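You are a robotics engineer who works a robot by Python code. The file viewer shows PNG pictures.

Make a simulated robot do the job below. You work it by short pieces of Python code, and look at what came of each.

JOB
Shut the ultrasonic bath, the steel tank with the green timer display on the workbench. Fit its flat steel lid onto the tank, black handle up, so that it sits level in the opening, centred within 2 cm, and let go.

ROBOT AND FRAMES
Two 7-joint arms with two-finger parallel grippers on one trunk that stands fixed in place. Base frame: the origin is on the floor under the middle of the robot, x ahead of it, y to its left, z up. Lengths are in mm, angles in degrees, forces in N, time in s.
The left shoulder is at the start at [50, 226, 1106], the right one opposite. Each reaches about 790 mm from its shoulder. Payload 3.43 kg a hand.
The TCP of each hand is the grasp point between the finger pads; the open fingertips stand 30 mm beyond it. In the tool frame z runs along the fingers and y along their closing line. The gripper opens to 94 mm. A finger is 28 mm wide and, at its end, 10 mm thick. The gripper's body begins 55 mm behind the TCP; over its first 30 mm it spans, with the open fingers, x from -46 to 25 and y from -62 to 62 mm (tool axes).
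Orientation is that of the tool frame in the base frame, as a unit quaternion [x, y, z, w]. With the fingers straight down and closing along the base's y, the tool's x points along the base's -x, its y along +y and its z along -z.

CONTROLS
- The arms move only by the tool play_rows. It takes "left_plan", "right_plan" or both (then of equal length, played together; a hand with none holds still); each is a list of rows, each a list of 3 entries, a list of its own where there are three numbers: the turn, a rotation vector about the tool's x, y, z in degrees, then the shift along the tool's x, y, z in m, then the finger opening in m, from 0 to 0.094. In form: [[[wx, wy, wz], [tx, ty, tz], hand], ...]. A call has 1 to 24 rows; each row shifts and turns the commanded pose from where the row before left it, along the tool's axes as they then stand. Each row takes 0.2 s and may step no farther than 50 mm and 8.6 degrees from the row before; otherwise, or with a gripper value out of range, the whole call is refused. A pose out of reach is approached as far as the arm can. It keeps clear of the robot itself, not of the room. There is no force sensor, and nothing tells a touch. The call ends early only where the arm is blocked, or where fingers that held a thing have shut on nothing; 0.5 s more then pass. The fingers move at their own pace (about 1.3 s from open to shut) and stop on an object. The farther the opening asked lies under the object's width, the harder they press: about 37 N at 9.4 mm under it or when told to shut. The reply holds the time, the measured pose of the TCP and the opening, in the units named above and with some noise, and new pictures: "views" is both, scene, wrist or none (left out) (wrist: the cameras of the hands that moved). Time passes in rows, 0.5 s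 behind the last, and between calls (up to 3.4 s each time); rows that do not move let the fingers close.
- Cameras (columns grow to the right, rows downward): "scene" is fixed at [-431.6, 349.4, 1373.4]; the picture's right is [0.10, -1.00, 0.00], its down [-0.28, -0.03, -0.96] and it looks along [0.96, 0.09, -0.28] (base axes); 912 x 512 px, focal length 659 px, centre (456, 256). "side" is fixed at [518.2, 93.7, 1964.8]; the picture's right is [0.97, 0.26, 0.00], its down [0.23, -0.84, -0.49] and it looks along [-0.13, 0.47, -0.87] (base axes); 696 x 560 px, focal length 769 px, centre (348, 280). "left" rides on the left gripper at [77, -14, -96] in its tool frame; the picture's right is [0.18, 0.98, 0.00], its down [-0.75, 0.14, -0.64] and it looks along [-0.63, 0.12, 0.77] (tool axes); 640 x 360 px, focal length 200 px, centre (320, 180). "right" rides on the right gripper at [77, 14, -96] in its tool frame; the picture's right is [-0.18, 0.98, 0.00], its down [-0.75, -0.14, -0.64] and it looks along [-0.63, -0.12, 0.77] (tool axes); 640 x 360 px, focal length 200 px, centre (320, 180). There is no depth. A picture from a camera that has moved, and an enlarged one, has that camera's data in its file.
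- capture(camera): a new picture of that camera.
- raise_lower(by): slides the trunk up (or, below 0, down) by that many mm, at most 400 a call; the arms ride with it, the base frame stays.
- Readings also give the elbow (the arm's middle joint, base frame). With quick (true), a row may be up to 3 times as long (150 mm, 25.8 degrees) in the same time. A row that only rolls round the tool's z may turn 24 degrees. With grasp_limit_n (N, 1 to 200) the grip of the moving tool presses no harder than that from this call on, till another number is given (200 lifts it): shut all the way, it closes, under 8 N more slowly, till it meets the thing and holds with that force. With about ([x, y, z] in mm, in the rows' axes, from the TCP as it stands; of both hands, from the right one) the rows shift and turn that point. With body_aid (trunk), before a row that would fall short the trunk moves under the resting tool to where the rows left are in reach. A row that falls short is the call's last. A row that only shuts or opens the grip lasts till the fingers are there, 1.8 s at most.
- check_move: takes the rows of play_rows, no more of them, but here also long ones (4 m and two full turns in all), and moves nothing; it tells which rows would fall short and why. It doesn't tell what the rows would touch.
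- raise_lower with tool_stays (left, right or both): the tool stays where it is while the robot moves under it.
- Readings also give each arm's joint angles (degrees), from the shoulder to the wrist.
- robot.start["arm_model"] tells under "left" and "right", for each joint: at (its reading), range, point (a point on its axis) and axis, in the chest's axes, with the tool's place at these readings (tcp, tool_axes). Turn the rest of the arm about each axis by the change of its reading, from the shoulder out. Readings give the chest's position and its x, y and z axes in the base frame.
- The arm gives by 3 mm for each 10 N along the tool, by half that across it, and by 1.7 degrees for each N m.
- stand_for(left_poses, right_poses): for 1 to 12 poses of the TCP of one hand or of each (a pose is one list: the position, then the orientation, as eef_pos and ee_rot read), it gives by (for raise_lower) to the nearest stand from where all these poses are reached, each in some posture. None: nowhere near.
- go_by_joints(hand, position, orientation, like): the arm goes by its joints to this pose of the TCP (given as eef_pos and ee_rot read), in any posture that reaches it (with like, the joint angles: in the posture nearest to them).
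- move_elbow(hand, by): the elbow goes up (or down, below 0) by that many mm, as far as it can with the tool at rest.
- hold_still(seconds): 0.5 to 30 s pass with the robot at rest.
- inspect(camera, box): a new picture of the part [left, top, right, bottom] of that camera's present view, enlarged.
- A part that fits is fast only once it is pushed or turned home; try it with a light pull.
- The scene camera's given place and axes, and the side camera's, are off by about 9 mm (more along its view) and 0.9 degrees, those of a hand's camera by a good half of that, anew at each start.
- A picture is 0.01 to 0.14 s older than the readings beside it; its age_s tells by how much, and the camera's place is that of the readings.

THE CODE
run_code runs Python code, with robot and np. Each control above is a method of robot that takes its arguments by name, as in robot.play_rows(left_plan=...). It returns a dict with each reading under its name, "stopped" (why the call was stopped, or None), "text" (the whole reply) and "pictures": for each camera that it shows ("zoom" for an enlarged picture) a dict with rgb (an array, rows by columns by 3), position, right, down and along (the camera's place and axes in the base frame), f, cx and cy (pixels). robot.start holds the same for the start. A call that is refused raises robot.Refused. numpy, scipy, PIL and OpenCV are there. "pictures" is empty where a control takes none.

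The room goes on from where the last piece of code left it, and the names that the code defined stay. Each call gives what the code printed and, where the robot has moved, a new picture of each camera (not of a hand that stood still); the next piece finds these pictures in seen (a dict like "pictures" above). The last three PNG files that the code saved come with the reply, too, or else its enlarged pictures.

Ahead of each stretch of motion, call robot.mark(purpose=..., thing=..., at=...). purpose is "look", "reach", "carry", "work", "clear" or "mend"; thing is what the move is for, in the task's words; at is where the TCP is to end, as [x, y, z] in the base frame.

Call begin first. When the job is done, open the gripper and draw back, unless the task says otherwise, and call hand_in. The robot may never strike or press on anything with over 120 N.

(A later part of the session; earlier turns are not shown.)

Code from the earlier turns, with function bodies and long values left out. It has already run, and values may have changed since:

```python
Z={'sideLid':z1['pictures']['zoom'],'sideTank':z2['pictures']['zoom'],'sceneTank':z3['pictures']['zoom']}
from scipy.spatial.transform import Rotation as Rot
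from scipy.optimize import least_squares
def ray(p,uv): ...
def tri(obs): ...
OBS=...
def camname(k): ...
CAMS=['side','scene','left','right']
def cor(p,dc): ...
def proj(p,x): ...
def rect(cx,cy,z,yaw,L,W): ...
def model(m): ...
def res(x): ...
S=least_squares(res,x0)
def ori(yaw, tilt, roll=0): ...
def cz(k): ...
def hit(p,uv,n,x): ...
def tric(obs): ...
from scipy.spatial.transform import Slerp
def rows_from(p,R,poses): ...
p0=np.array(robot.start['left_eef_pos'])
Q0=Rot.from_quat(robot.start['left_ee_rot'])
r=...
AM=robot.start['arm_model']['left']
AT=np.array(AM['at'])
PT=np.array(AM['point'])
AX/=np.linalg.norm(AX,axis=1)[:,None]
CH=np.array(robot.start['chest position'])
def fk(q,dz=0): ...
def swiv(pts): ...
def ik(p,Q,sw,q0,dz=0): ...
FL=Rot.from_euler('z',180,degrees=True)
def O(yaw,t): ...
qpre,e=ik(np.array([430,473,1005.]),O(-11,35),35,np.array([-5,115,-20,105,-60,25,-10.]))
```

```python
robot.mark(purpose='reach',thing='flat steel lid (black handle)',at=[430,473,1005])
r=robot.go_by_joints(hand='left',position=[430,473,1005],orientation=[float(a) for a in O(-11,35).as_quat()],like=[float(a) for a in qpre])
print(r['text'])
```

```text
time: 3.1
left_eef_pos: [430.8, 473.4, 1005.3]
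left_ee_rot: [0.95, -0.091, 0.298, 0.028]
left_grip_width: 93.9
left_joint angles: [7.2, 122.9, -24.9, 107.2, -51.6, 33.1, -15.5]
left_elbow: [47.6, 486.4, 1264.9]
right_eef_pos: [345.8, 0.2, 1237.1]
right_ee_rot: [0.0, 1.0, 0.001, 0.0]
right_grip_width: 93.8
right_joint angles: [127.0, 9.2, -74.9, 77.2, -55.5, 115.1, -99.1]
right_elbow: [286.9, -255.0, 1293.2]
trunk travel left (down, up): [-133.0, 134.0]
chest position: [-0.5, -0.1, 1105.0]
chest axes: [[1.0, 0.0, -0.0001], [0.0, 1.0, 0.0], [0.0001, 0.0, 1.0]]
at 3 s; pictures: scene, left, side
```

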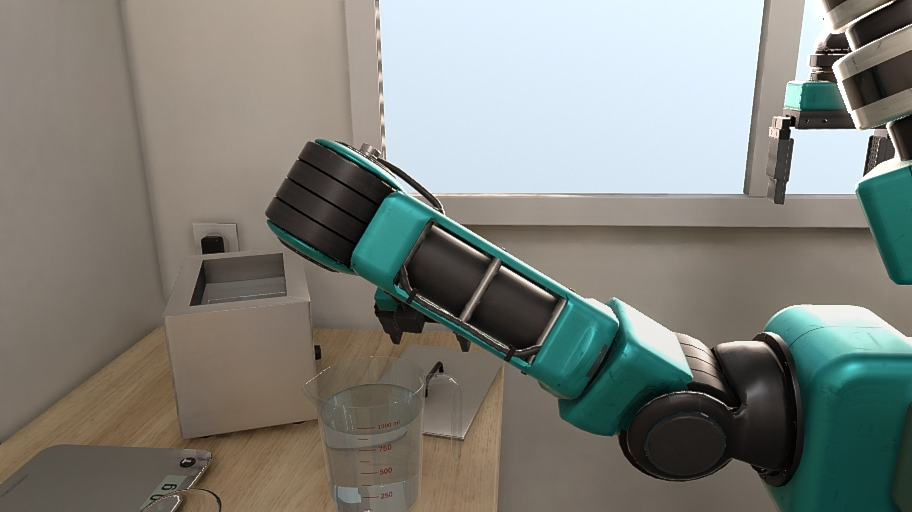

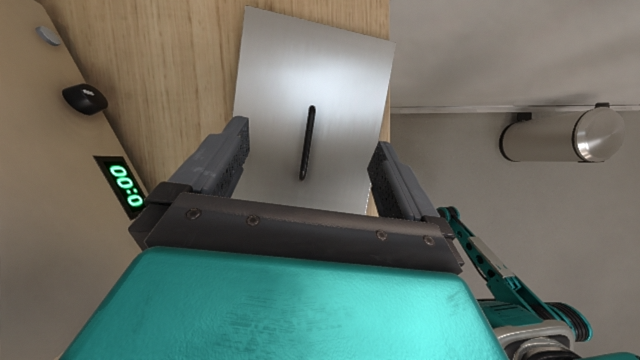

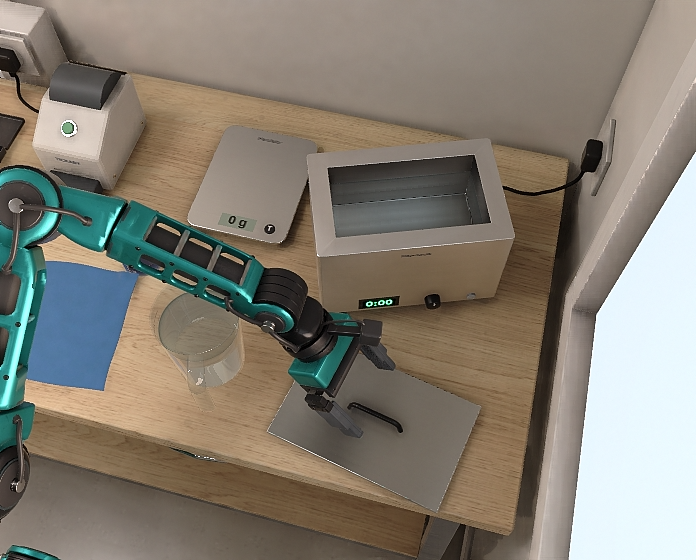

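```python
r1=r
Z['left1']=seen['left'];Z['side1']=seen['side'];Z['scene1']=seen['scene']
Z['left1z']=robot.inspect(camera='left',box=[120,0,520,225])['pictures']['zoom']
Z['side1z']=robot.inspect(camera='side',box=[290,335,430,448])['pictures']['zoom']
Z['scene1z']=robot.inspect(camera='scene',box=[350,305,510,395])['pictures']['zoom']
print({a:b for a,b in Z['left1z'].items() if a!='rgb'})
```

```text
{'position': array([ 441. ,  484.6, 1127.9]), 'right': array([-0. , -1. ,  0.1]), 'down': array([-1. ,  0. ,  0.1]), 'along': array([-0.1, -0.1, -1. ]), 'f': 319.7, 'cx': 320.0, 'cy': 288.0, 'age_s': 0.02}
at 3 s; pictures: 080_zoom.png, 081_zoom.png, 082_zoom.png
```

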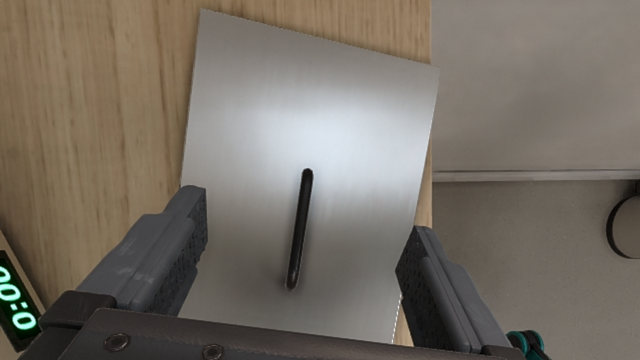

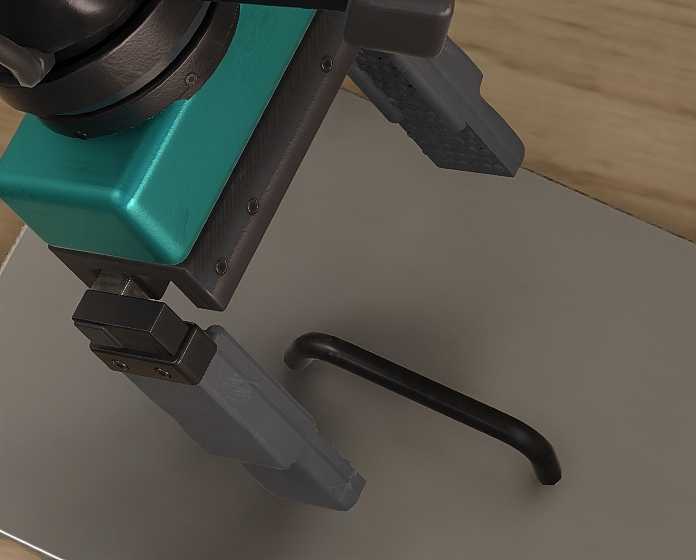

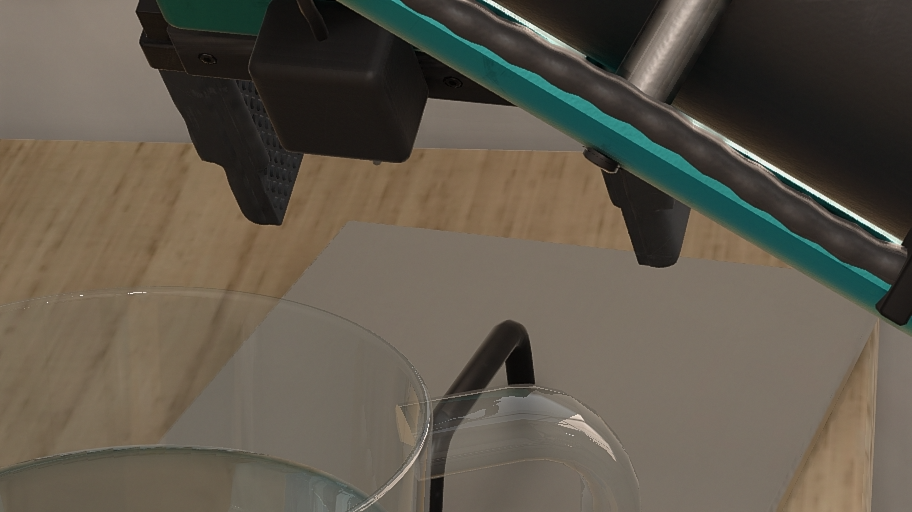

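```python
OBS['C'].append(('left1z',(201,9)));OBS['D'].append(('left1z',(440,68)))
pp=np.array(r1['left_eef_pos']);QQ=Rot.from_quat(r1['left_ee_rot'])
FO=[((1,-1),'side1z',(514,177),4),((1,1),'side1z',(366,481),5),((-1,-1),'scene1z',(282,224),4),((-1,1),'scene1z',(639,264),4),((1,-1),'left1z',(206,188),3),((1,1),'left1z',(414,225),3)]
def res2(x):
    r=list(res(x[:39]));D={c:x[15+6*i:21+6*i] for i,c in enumerate(CAMS)}
    for (a,b),z,uv,s in FO:
        X=pp+QQ.apply([a*x[39],b*47,30]);r+=list((proj(cor(Z[z],D[camname(z)]),X)-uv)/s)
    return np.array(r)
S2=least_squares(res2,np.r_[S.x,7]);cov=np.linalg.inv(S2.jac.T@S2.jac)
print(S2.cost,S2.x[:15],np.sqrt(np.diag(cov))[:15],S2.x[15:39].reshape(4,6),S2.x[39],sep='\n');print(S2.fun)
DC={c:S2.x[15+6*i:21+6*i] for i,c in enumerate(CAMS)}
m=S2.x[:15];lc=m[:3];u=np.array([np.cos(np.radians(m[3])),np.sin(np.radians(m[3])),0]);v=np.array([-u[1],u[0],0])
for k,uv in [('sideH',(333,260)),('rightH',(358,190)),('sceneLid',(392,167))]:
    x=hit(cz(k),uv,v,lc);print(k,(x-lc)@u,x[2]-lc[2])
for uv in [(308,169),(291,289)]:
    x=hit(cz('left1z'),uv,[0,0,1],lc+[0,0,12]);print((x-lc)@u,(x-lc)@v)
```

```text
22.028830575766364
[ 455.2  471.   904.2  -10.9  259.8  165.4   79.9  431.2  740.5 1077.6
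   21.1  268.8  174.2  213.8  120. ]
[1.  0.5 1.6 0.2 1.2 0.9 0.8 1.3 1.6 1.5 0.2 1.4 0.9 1.2 0.8]
[[ 2.5 -2.7 13.3  0.3 -0.2  0.2]
 [-0.5  4.1  3.9 -0.4 -0.   0.8]
 [ 2.7  3.7 -7.1 -0.2  0.5  0.1]
 [-0.6 -1.3  0.4  0.  -0.1 -0.2]]
14.532357959772398
[-0.5 -0.2  1.1  0.3  0.3  1.   0.1  0.2  0.5  0.8 -0.2  0.4  0.7  0.3
 -0.3  0.5 -0.1  0.4 -0.2  0.5 -0.5  0.6  0.8  0.3 -0.5  1.3 -0.2 -0.6
  0.2 -0.5 -1.3 -1.  -0.5 -0.8 -0.1 -0.7  0.1 -0.6  0.  -0.1 -0.6 -1.
  0.9  0.3  0.2  0.4  1.   0.3  0.1 -0.  -0.8  0.5  1.   0.3 -0.7  0.2
  1.   0.1  0.7 -0.5 -0.6 -0.6 -0.   0.4  0.2  0.2 -0.   0.5 -0.6 -0.2
  0.1 -0.1 -0.3 -0.1 -0.   0.3  0.4 -0.3 -0.4 -0.9 -0.2  0.2 -0.1 -0.2
 -0.5 -0.4  0.5 -0.5  1.7  0.6 -0.3  0.4 -0.1  0.8  0.5 -0.7 -0.   1.4
  1.   1.4 -1.6 -0.7  1.7  0.4 -0.2 -0.5  0.1  0.  -0.3 -0.7  0.  -0.
  0.3 -0.9  0.4 -0.1 -0.7 -0.2  0.3  0.1 -0.5 -0.4]
sideH 0.22542155059567523 22.71088006816285
rightH -4.152893704941207 18.788211115538843
sceneLid 6.207106104784845 22.02415468691015
40.16945858625849 0.1453831873929613
-40.9549848842497 0.006284652278939901
at 3 s; pictures: none, as the robot has not moved
```

```python
cur_p=np.array(r1['left_eef_pos']);cur_Q=Rot.from_quat(r1['left_ee_rot'])
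def line(p0,Q0,p1,Q1,ss,g):
    sl=Slerp([0,1],Rot.concatenate([Q0,Q1]))
    return [(np.array(p0)+(np.array(p1)-p0)*s,sl(s),g) for s in ss]
Qg=O(m[3],35);pg=lc-10.2*u+[0,0,35.5]
rows=rows_from(cur_p,cur_Q,line(cur_p,cur_Q,pg,Qg,[.18,.45,.7,.87,.96,1],.036))
c=robot.check_move(left_plan=rows);print(c['text'],pg)
if 'row' not in str(c.get('left hand would fall short','')):
    robot.mark(purpose='reach',thing='flat steel lid (black handle)',at=[float(a) for a in pg])
    r2=robot.play_rows(left_plan=rows);print(r2['text'])
else: print(c)
```

```text
every row is in reach [445.2 472.9 939.7]
time: 4.6
left_eef_pos: [445.4, 472.8, 938.6]
left_ee_rot: [0.948, -0.093, 0.302, 0.029]
left_grip_width: 35.6
left_joint angles: [-5.6, 118.4, -21.5, 105.9, -57.7, 23.4, -12.9]
left_elbow: [79.0, 495.4, 1242.6]
right_eef_pos: [345.7, 0.2, 1237.2]
right_ee_rot: [0.0, 1.0, 0.001, 0.0]
right_grip_width: 93.8
right_joint angles: [127.0, 9.2, -74.9, 77.2, -55.5, 115.1, -99.1]
right_elbow: [291.7, -255.2, 1292.0]
left joints allow a turn about the tool's z of: [170.0, -270.0]
trunk travel left (down, up): [-133.0, 134.0]
chest position: [-0.6, -0.1, 1105.0]
chest axes: [[1.0, 0.0, 0.0], [0.0, 1.0, 0.0], [0.0, 0.0, 1.0]]
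at 5 s; pictures: scene, left, side
```

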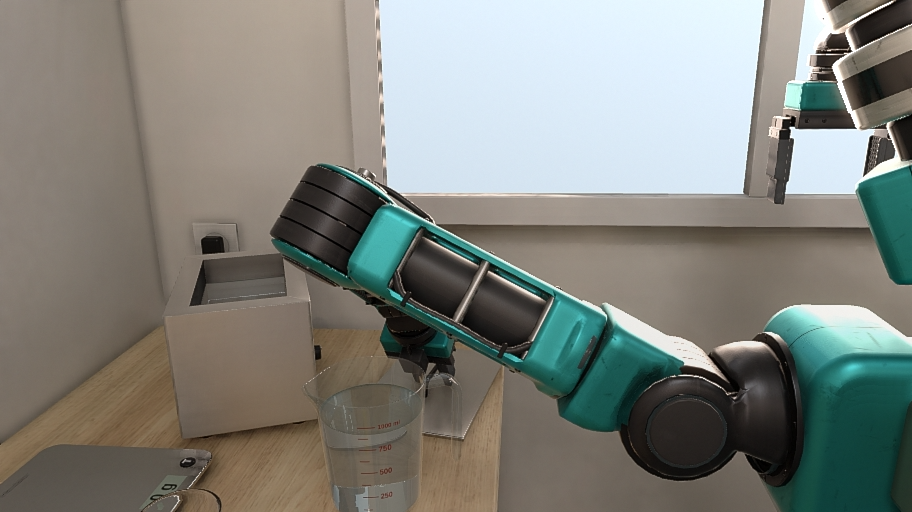

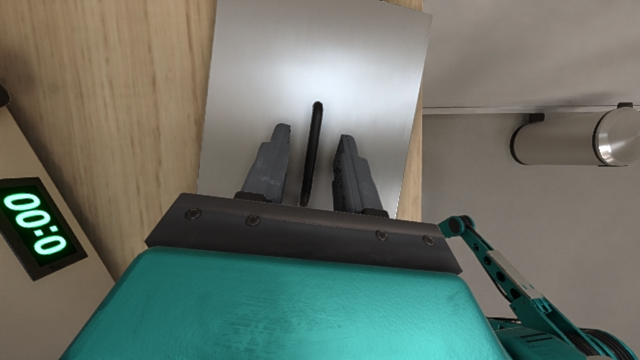

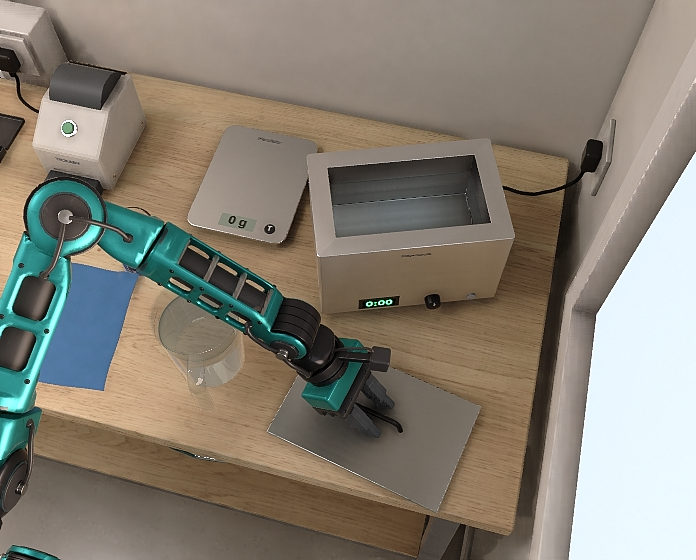

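```python
Z['left2']=seen['left']
Z['side2z']=robot.inspect(camera='side',box=[320,370,436,464])['pictures']['zoom']
Z['scene2z']=robot.inspect(camera='scene',box=[355,335,507,420])['pictures']['zoom']
for k in 'CD': print(proj(cz('left2'),model(m)[k]))
```

```text
[222.4 -39.8]
[431.2  15.2]
at 5 s; pictures: 086_zoom.png, 087_zoom.png
```

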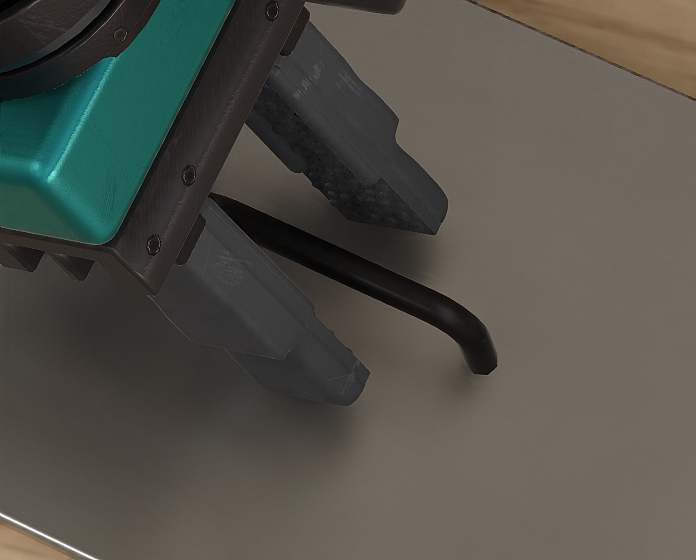

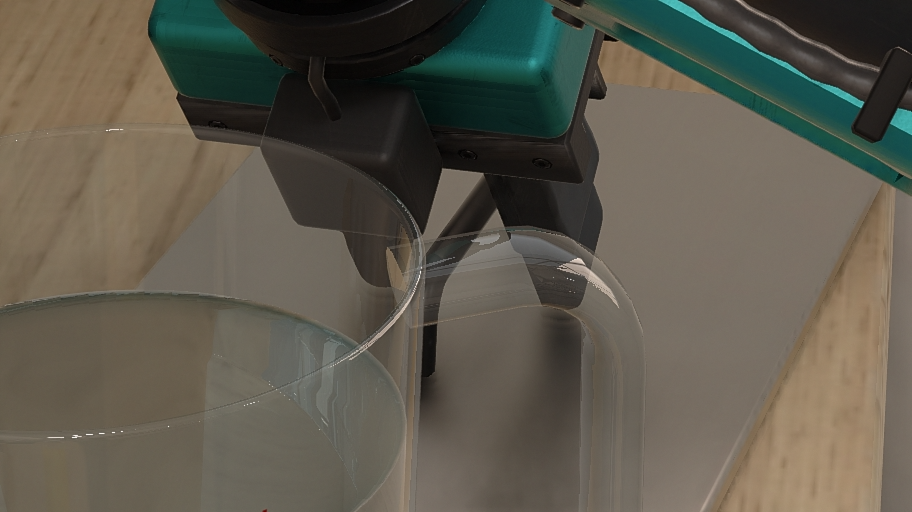

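```python
robot.mark(purpose='reach',thing='flat steel lid (black handle)',at=[float(a) for a in pg])
r3=robot.play_rows(left_plan=[[[0,0,0],[0,0,0],0.0]]);print(r3['text'])
p3=np.array(r3['left_eef_pos']);Q3=Rot.from_quat(r3['left_ee_rot'])
tc=m[7:10];ty=m[10]
def tcp_for(c,yaw):
    Rz=Rot.from_euler('z',yaw-m[3],degrees=True)
    return np.array(c)+Rz.apply(p3-lc),Rz*Q3,0.0
poses=[tcp_for(lc+[0,0,215],m[3]),tcp_for(tc+[0,0,40],ty),tcp_for(tc+[0,0,3],ty)]
print(robot.check_move(left_plan=rows_from(p3,Q3,poses))['text'])
```

```text
time: 5.6
left_eef_pos: [445.5, 472.9, 938.7]
left_ee_rot: [0.948, -0.093, 0.302, 0.029]
left_grip_width: 7.1
left_joint angles: [-5.5, 118.4, -21.5, 105.9, -57.7, 23.4, -12.9]
left_elbow: [79.0, 495.4, 1242.6]
right_eef_pos: [345.6, 0.2, 1237.2]
right_ee_rot: [0.0, 1.0, 0.001, 0.0]
right_grip_width: 93.8
right_joint angles: [127.0, 9.2, -74.9, 77.2, -55.5, 115.1, -99.1]
right_elbow: [291.7, -255.2, 1292.0]
left joints allow a turn about the tool's z of: [170.0, -270.0]
trunk travel left (down, up): [-133.0, 134.0]
chest position: [-0.6, -0.1, 1105.0]
chest axes: [[1.0, 0.0, 0.0], [0.0, 1.0, 0.0], [0.0, 0.0, 1.0]]
every row is in reach
at 6 s; pictures: scene, left, side
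```

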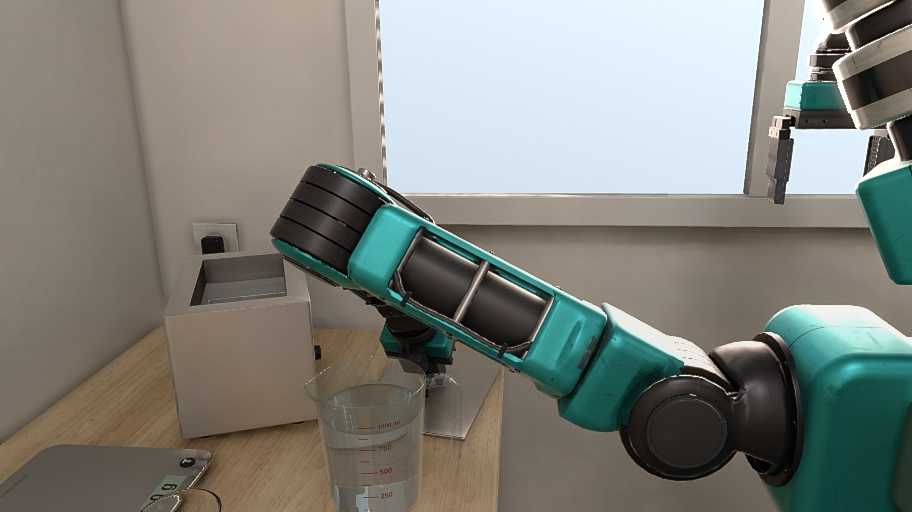

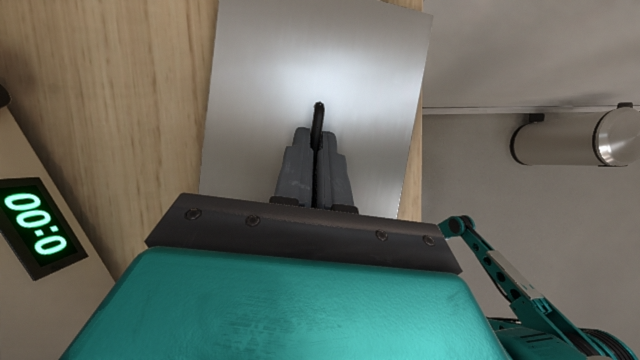

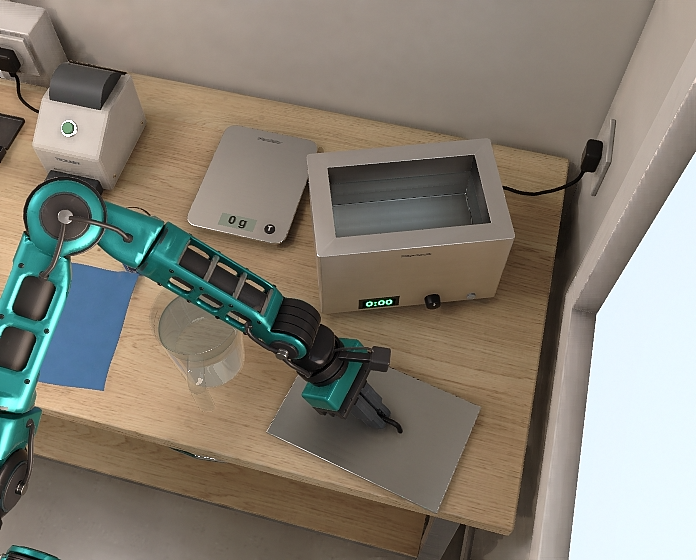

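```python
Z['left3']=seen['left']
way=[(8,0,0),(30,0,0),(65,0,2),(105,2,5),(145,6,9),(180,13,13),(205,25,16),(218,40,18)]
poses=[tcp_for(lc+[0,dy,dz],m[3]+da) for dz,dy,da in way]
rows=rows_from(p3,Q3,poses)
c=robot.check_move(left_plan=rows);print(c['text'])
if c['text'].startswith('every'):
    robot.mark(purpose='carry',thing='flat steel lid',at=[float(a) for a in poses[-1][0]])
    r4=robot.play_rows(left_plan=rows);print(r4['text'],poses[-1][0])
```

```text
every row is in reach
time: 7.7
left_eef_pos: [445.9, 511.0, 1159.6]
left_ee_rot: [0.952, 0.059, 0.3, -0.016]
left_grip_width: 7.1
left_joint angles: [6.2, 133.8, -11.1, 90.8, -46.2, 52.7, -0.2]
left_elbow: [47.8, 447.9, 1311.9]
right_eef_pos: [345.8, 0.3, 1237.3]
right_ee_rot: [0.0, 1.0, 0.001, 0.0]
right_grip_width: 93.8
right_joint angles: [127.1, 9.2, -74.9, 77.0, -55.5, 115.2, -99.2]
right_elbow: [287.8, -256.4, 1290.5]
left joints allow a turn about the tool's z of: [180.0, -180.0]
trunk travel left (down, up): [-133.0, 134.0]
chest position: [0.5, -0.1, 1105.0]
chest axes: [[1.0, 0.0, -0.0002], [0.0, 1.0, -0.0002], [0.0002, 0.0002, 1.0]] [ 445.4  509.8 1156.7]
at 8 s; pictures: scene, left, side
```

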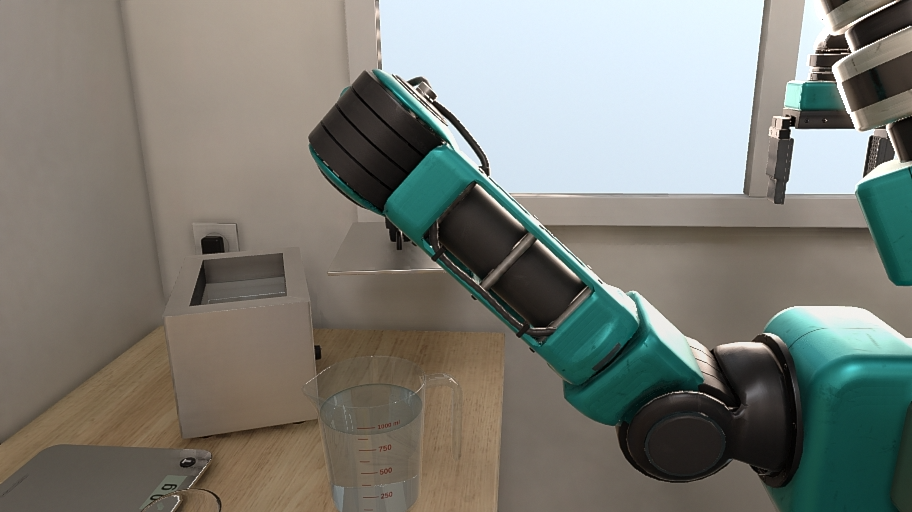

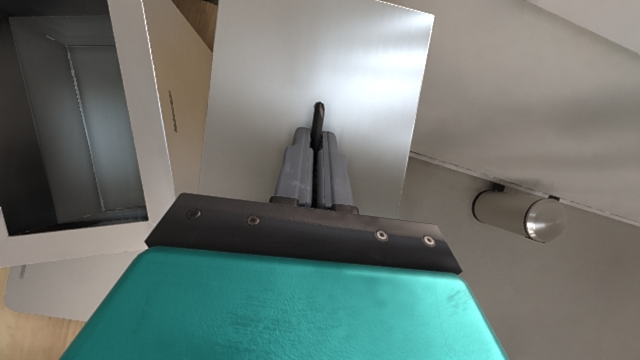

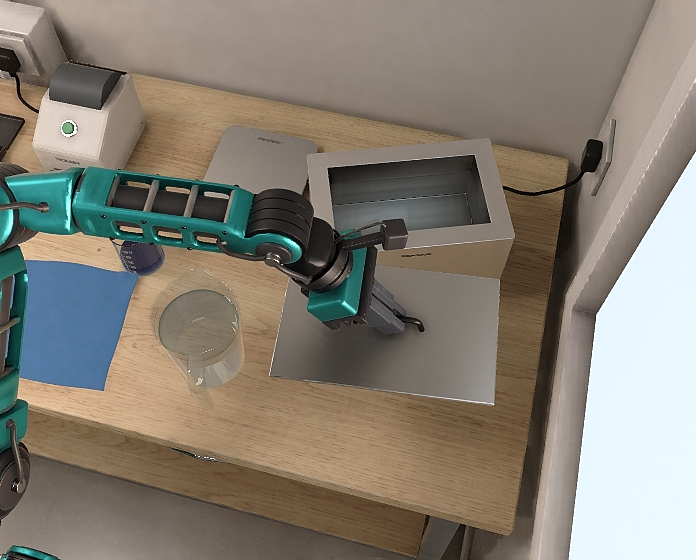

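```python
Z['left4']=seen['left'];Z['side4']=seen['side'];Z['scene4']=seen['scene']
P=model(m)
for k in ('I1','I2','I3','I4'): print(k,proj(cz('left4'),P[k]))
for uv,k in [((148,220),'I1'),((8,237),'I2')]: print(hit(cz('left4'),uv,[0,0,1],tc),P[k])
p4=np.array(r4['left_eef_pos']);Q4=Rot.from_quat(r4['left_ee_rot'])
LT={k:Q3.inv().apply(P[k]-p3) for k in 'ABCD'}
Z['scene4z']=robot.inspect(camera='scene',box=[305,210,457,295])['pictures']['zoom']
Z['side4z']=robot.inspect(camera='side',box=[260,230,510,430])['pictures']['zoom']
Z['right4z']=robot.inspect(camera='right',box=[400,0,640,200])['pictures']['zoom']
for k in 'ABCD':
    X=p4+Q4.apply(LT[k]);print(k,X,proj(cz('side4z'),X),proj(cz('scene4z'),X))
```

```text
I1 [150.1 220.1]
I2 [ 10.5 236.8]
I3 [-59.4 -15.7]
I4 [104. -16.]
[ 352.8  647.9 1077.6] [ 353.2  646.  1077.6]
[ 309.3  759.8 1077.6] [ 309.9  757.9 1077.6]
A [ 337.1  413.5 1126.4] [ 24.9 405.6] [957.8 342.8]
B [ 316.2  577.6 1125.4] [91.6 71. ] [142.2 366.1]
C [ 573.9  610.4 1123.7] [665.4 137.1] [289.9  73.7]
D [ 594.8  446.3 1124.7] [651.3 484.3] [912.   57.2]
at 8 s; pictures: 094_zoom.png, 095_zoom.png, 096_zoom.png
```

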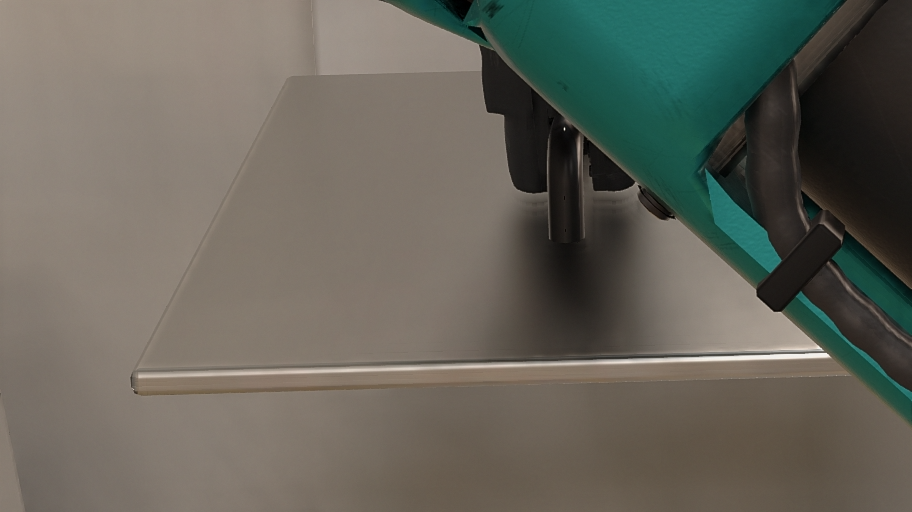

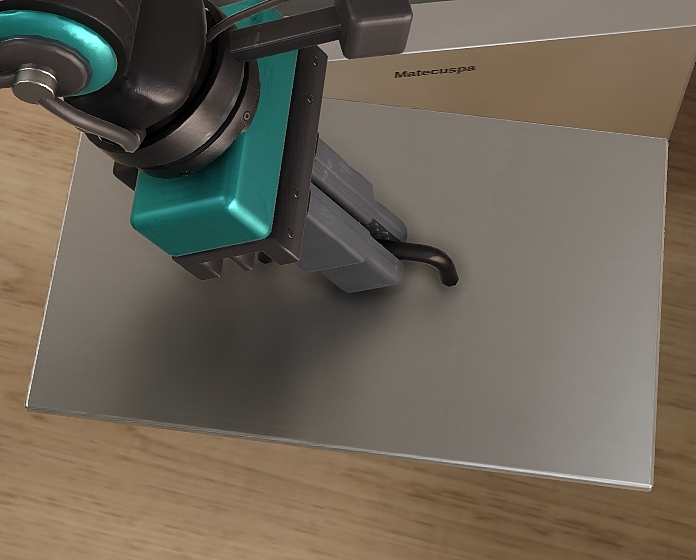

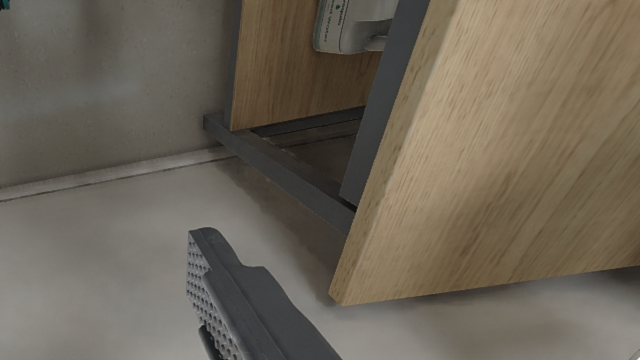

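```python
tcc=tc+[0,0.5,0]
c0=lc+[0,40,218];y0=m[3]+18
poses=[]
for s,h in [(.07,47),(.2,47),(.38,46),(.56,44),(.73,40),(.87,35),(.96,29),(1,24)]:
    c=c0+(tcc-c0)*s;c[2]=tcc[2]+h
    poses.append(tcp_for(c,y0+(ty-y0)*s))
rows=rows_from(p4,Q4,poses)
c=robot.check_move(left_plan=rows);print(c['text'])
if c['text'].startswith('every'):
    robot.mark(purpose='carry',thing='flat steel lid',at=[float(a) for a in poses[-1][0]])
    r5=robot.play_rows(left_plan=rows);print(r5['text'],poses[-1][0],list(np.round(poses[-1][1].as_quat(),3)))
    Z['scene5z']=robot.inspect(camera='scene',box=[150,225,330,326])['pictures']['zoom']
    Z['side5z']=robot.inspect(camera='side',box=[290,110,530,303])['pictures']['zoom']
    p5=np.array(r5['left_eef_pos']);Q5=Rot.from_quat(r5['left_ee_rot'])
    for k in 'ABCD':
        X=p5+Q5.apply(LT[k]);print(k,X,proj(cz('side5z'),X),proj(cz('scene5z'),X))
    for k in ('T1','T2','T3','T4'): print(k,P[k],proj(cz('side5z'),P[k]),proj(cz('scene5z'),P[k]))
```

```text
every row is in reach
time: 9.7
left_eef_pos: [419.9, 735.6, 1136.1]
left_ee_rot: [0.936, 0.172, 0.303, -0.058]
left_grip_width: 7.1
left_joint angles: [-15.5, 119.5, -3.7, 43.5, -42.9, 63.3, -22.5]
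left_elbow: [107.2, 491.8, 1244.3]
right_eef_pos: [345.8, 0.3, 1237.2]
right_ee_rot: [0.0, 1.0, 0.001, 0.0]
right_grip_width: 93.8
right_joint angles: [127.1, 9.2, -74.9, 77.0, -55.5, 115.2, -99.2]
right_elbow: [287.8, -256.4, 1290.5]
left joints allow a turn about the tool's z of: [150.0, -210.0]
trunk travel left (down, up): [-133.0, 134.0]
chest position: [0.5, -0.1, 1105.0]
chest axes: [[1.0, 0.0, -0.0002], [0.0, 1.0, -0.0001], [0.0002, 0.0001, 1.0]] [ 422.   737.5 1136.1] [np.float64(0.937), np.float64(0.172), np.float64(0.298), np.float64(-0.056)]
A [ 338.1  615.3 1100.1] [ 82.7 391.5] [788.7 299.6]
B [ 278.4  769.6 1100.6] [ 52.  106.9] [ 74.6 368. ]
C [ 520.7  863.3 1103.3] [575.6  56.7] [186.8  83.1]
D [ 580.4  709.1 1102.8] [647.7 334.3] [737.1  41.4]
T1 [ 337.3  610.8 1077.6] [ 80.1 425.2] [812.1 385.9]
T2 [ 274.5  773.3 1077.6] [ 48.8 129.5] [ 64.5 464.6]
T3 [ 525.2  870.2 1077.6] [578.9  82.2] [183.3 158.5]
T4 [ 588.   707.7 1077.6] [653.6 370.2] [755.1 110.5]
at 10 s; pictures: scene, left, side, 099_zoom.png, 100_zoom.png
```

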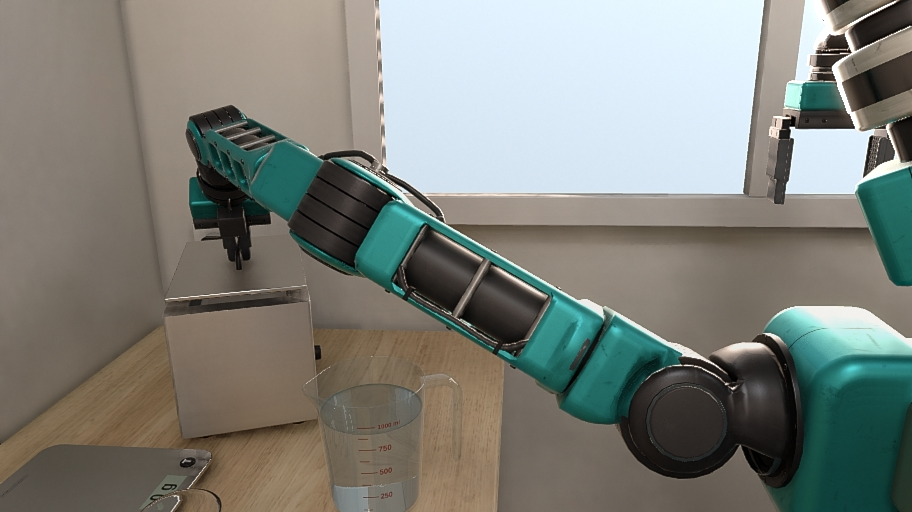

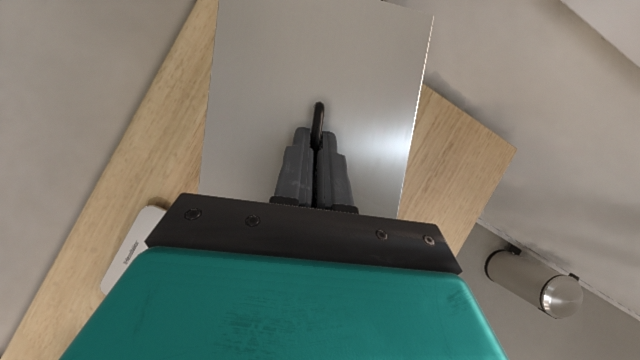

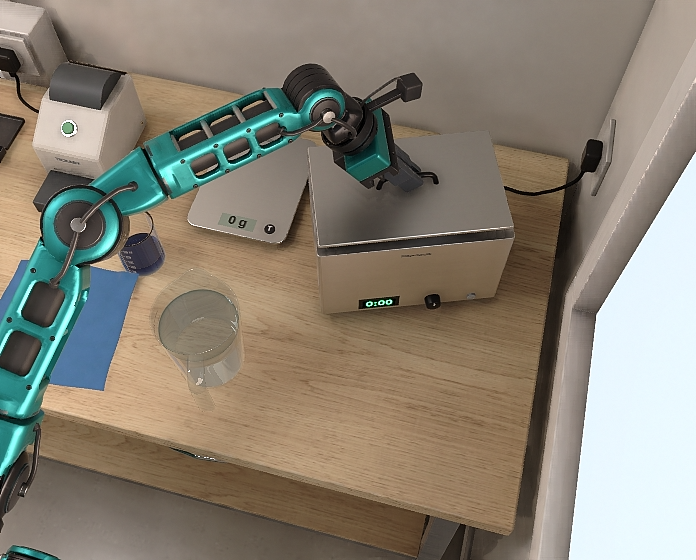

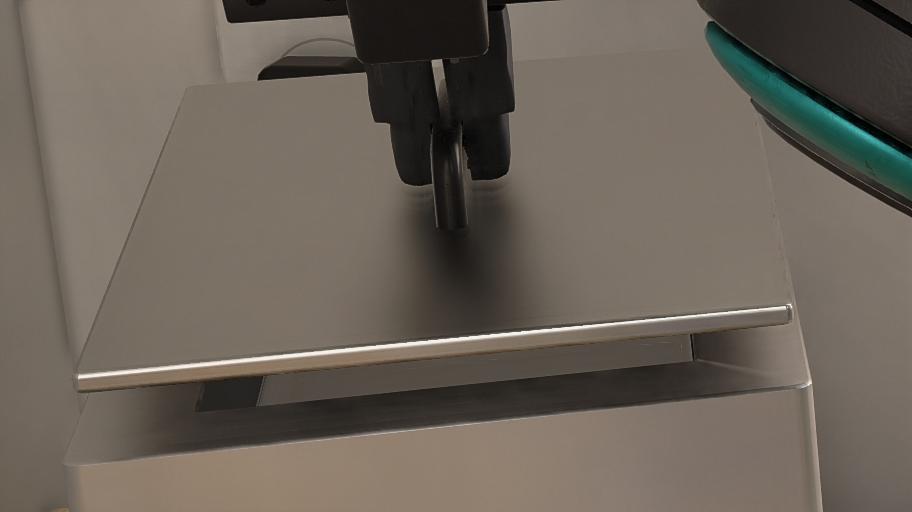

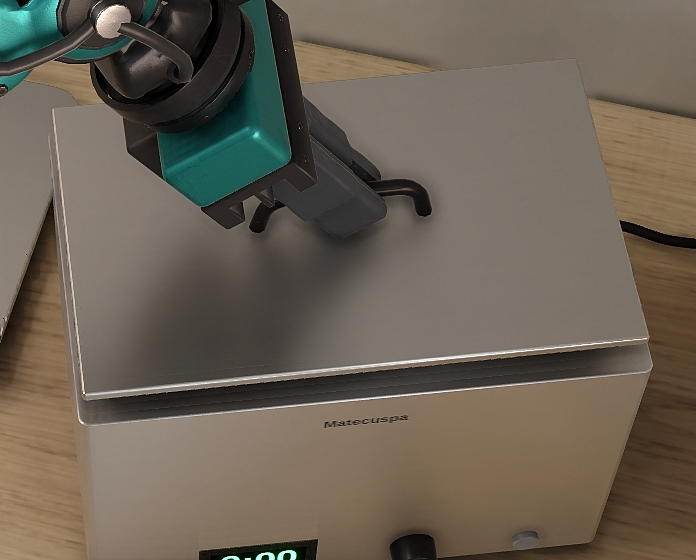

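```python
LO=[('A','side5z',(84,394)),('B','side5z',(53,109)),('C','side5z',(576,59)),('D','side5z',(649,338)),('A','scene5z',(791,304)),('B','scene5z',(75,374)),('C','scene5z',(187,86))]
LL=dict(zip('ABCD',rect(0,0,0,0,m[4],m[5])))
def fitlid(LO):
    f=lambda x:np.concatenate([proj(cz(z),x[:3]+Rot.from_euler('xyz',x[3:],degrees=True).apply(LL[k]))-uv for k,z,uv in LO])
    s=least_squares(f,np.r_[tc+[0,0,20],0,0,ty]);return s.x,s.fun
x,e=fitlid(LO);print(x,e,tc,ty)
dR=Rot.from_euler('z',ty,degrees=True)*Rot.from_euler('xyz',x[3:],degrees=True).inv()
Qe=dR*Q5;pe=tc+[0,0,3]+dR.apply(p5-x[:3]);print(pe,pe-p5)
poses=[(pe+[0,0,h],Qe,0.0) for h in (15,10,5.5,2,0)]
if np.linalg.norm(x[:2]-tc[:2])<6 and dR.magnitude()<.04:
    robot.mark(purpose='carry',thing='flat steel lid',at=[float(a) for a in pe])
    r6=robot.play_rows(left_plan=rows_from(p5,Q5,poses));print(r6['text'])
    Z['scene6z']=robot.inspect(camera='scene',box=[150,225,330,326])['pictures']['zoom']
    Z['side6z']=robot.inspect(camera='side',box=[290,110,530,303])['pictures']['zoom']
```

```text
[ 429.9  739.3 1100.3    0.2   -0.6   21.2] [-0.1 -0.4  0.1  0.1  0.1 -0.4 -0.8 -1.9 -1.2  0.8  1.5 -0.8  1.   0.7] [ 431.2  740.5 1077.6] 21.1284973190546
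[ 421.6  737.  1116.5] [  1.7   1.4 -19.6]
time: 10.9
left_eef_pos: [422.5, 737.8, 1118.9]
left_ee_rot: [0.937, 0.174, 0.298, -0.055]
left_grip_width: 7.1
left_joint angles: [-17.2, 118.3, -3.4, 43.7, -42.7, 62.2, -22.9]
left_elbow: [113.9, 494.5, 1234.9]
right_eef_pos: [345.4, 0.0, 1237.2]
right_ee_rot: [0.0, 1.0, 0.001, 0.0]
right_grip_width: 93.8
right_joint angles: [127.1, 9.2, -74.9, 77.0, -55.5, 115.2, -99.2]
right_elbow: [287.8, -256.4, 1290.5]
left joints allow a turn about the tool's z of: [150.0, -210.0]
trunk travel left (down, up): [-133.0, 134.0]
chest position: [0.3, -0.5, 1105.2]
chest axes: [[1.0, 0.0, 0.0002], [0.0, 1.0, 0.0003], [-0.0002, -0.0003, 1.0]]
at 11 s; pictures: scene, left, side, 103_zoom.png, 104_zoom.png
```

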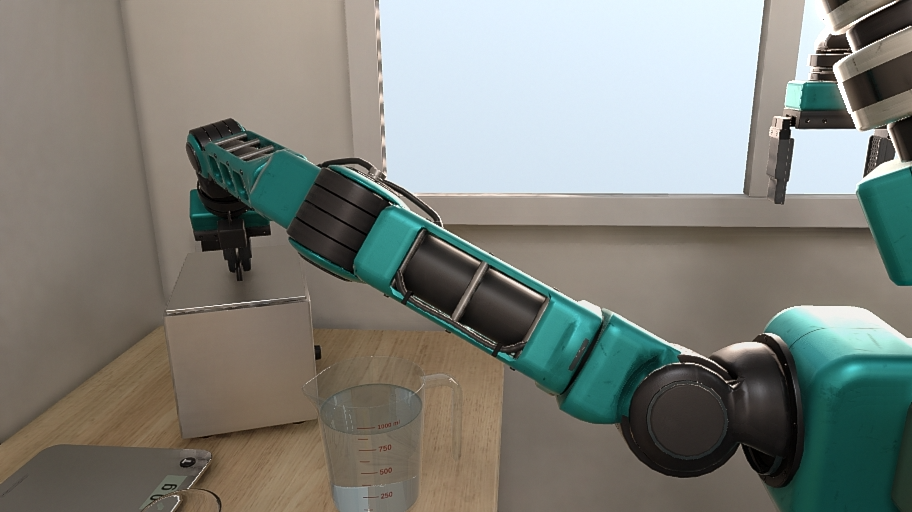

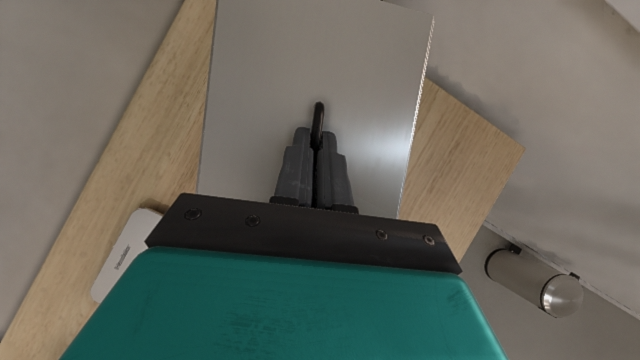

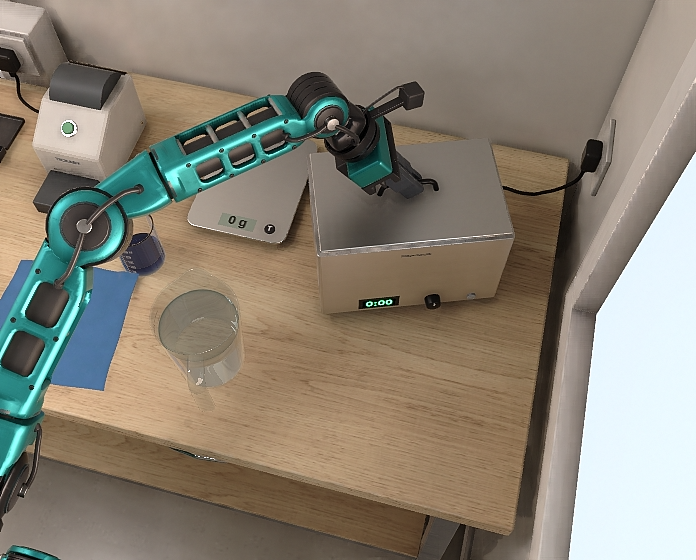

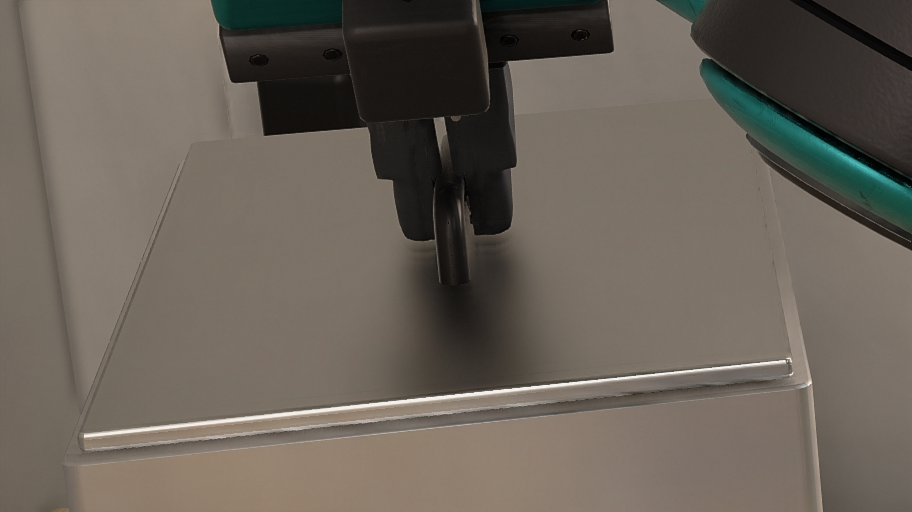

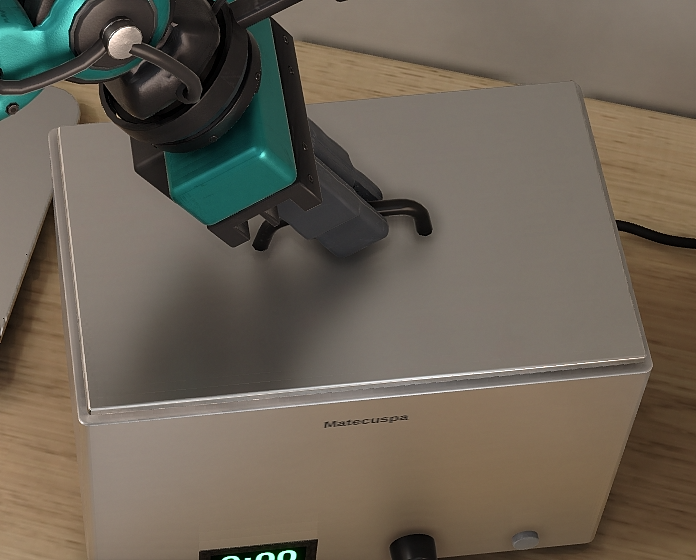

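```python
x,e=fitlid([('A','side6z',(90,410)),('B','side6z',(59,127)),('C','side6z',(574,81)),('D','side6z',(646,356)),('A','scene6z',(790,358)),('B','scene6z',(80,434)),('C','scene6z',(192,143))]);print(x,x[:3]-tc,e)
_=robot.inspect(camera='side',box=[305,205,421,298]);_=robot.inspect(camera='side',box=[420,180,536,273])
```

```text
[ 431.5  741.3 1083.4   -0.1   -0.    21.2] [0.3 0.8 5.8] [-0.2 -1.6 -0.1  0.5  0.3  0.1 -0.6 -1.2 -0.9  0.9  1.6 -0.7  0.3  0.3]
at 11 s; pictures: 106_zoom.png, 107_zoom.png
```

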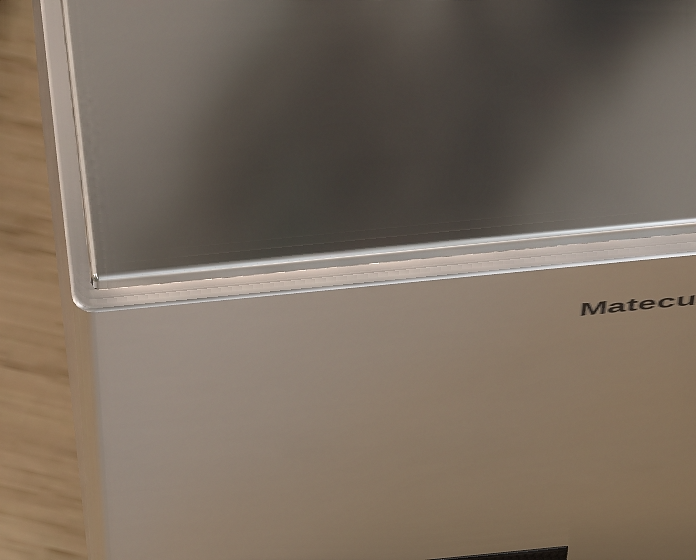

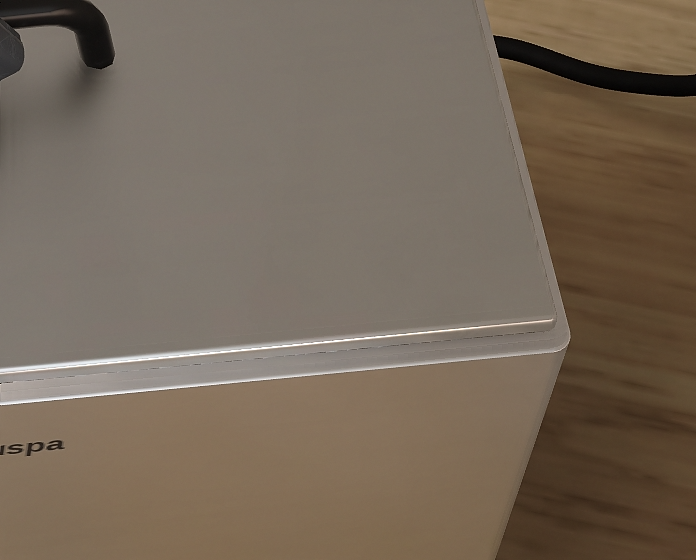

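```python
p6=np.array(r6['left_eef_pos']);Q6=Rot.from_quat(r6['left_ee_rot'])
ph=p6+[0,0,-1.5];bz=-Q6.as_matrix()[:,2]
back=[(ph,Q6,.04),(ph+bz*14,Q6,.05),(ph+bz*42,Q6,.065),(ph+bz*75+[0,-12,0],Q6,.08),(ph+bz*102+[0,-35,0],Q6,.094),(ph+bz*118+[0,-58,0],Q6,.094),(ph+bz*124+[0,-68,0],Q6,.094)]
rowsA=rows_from(p6,Q6,[(ph,Q6,0.0)]);rowsB=rows_from(ph,Q6,back);rowsB[0]=[[0,0,0],[0,0,0],.04]
c=robot.check_move(left_plan=rowsA+rowsB);print(c['text'])
if c['text'].startswith('every'):
    robot.mark(purpose='carry',thing='flat steel lid',at=[float(a) for a in ph])
    r7=robot.play_rows(left_plan=rowsA);print(r7['left_eef_pos'],r7['stopped'])
    robot.mark(purpose='clear',thing='flat steel lid',at=[float(a) for a in back[-1][0]])
    r8=robot.play_rows(left_plan=rowsB);print(r8['text'])
    Z['scene8z']=robot.inspect(camera='scene',box=[150,225,330,326])['pictures']['zoom']
    Z['side8z']=robot.inspect(camera='side',box=[290,110,530,303])['pictures']['zoom']
```

```text
every row is in reach
[422.3, 737.5, 1118.9] None
time: 13.7
left_eef_pos: [356.2, 643.6, 1216.3]
left_ee_rot: [0.938, 0.171, 0.295, -0.056]
left_grip_width: 94.0
left_joint angles: [17.2, 131.2, -20.6, 72.3, -48.9, 67.6, -7.0]
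left_elbow: [9.1, 459.4, 1297.3]
right_eef_pos: [345.6, 0.2, 1237.2]
right_ee_rot: [0.0, 1.0, 0.001, 0.0]
right_grip_width: 93.8
right_joint angles: [127.1, 9.1, -74.9, 76.9, -55.5, 115.2, -99.2]
right_elbow: [287.8, -256.4, 1290.5]
left joints allow a turn about the tool's z of: [170.0, -190.0]
trunk travel left (down, up): [-133.0, 134.0]
chest position: [0.4, -0.3, 1105.0]
chest axes: [[1.0, 0.0, 0.0], [0.0, 1.0, 0.0001], [0.0, -0.0001, 1.0]]
at 14 s; pictures: scene, left, side, 111_zoom.png, 112_zoom.png
```

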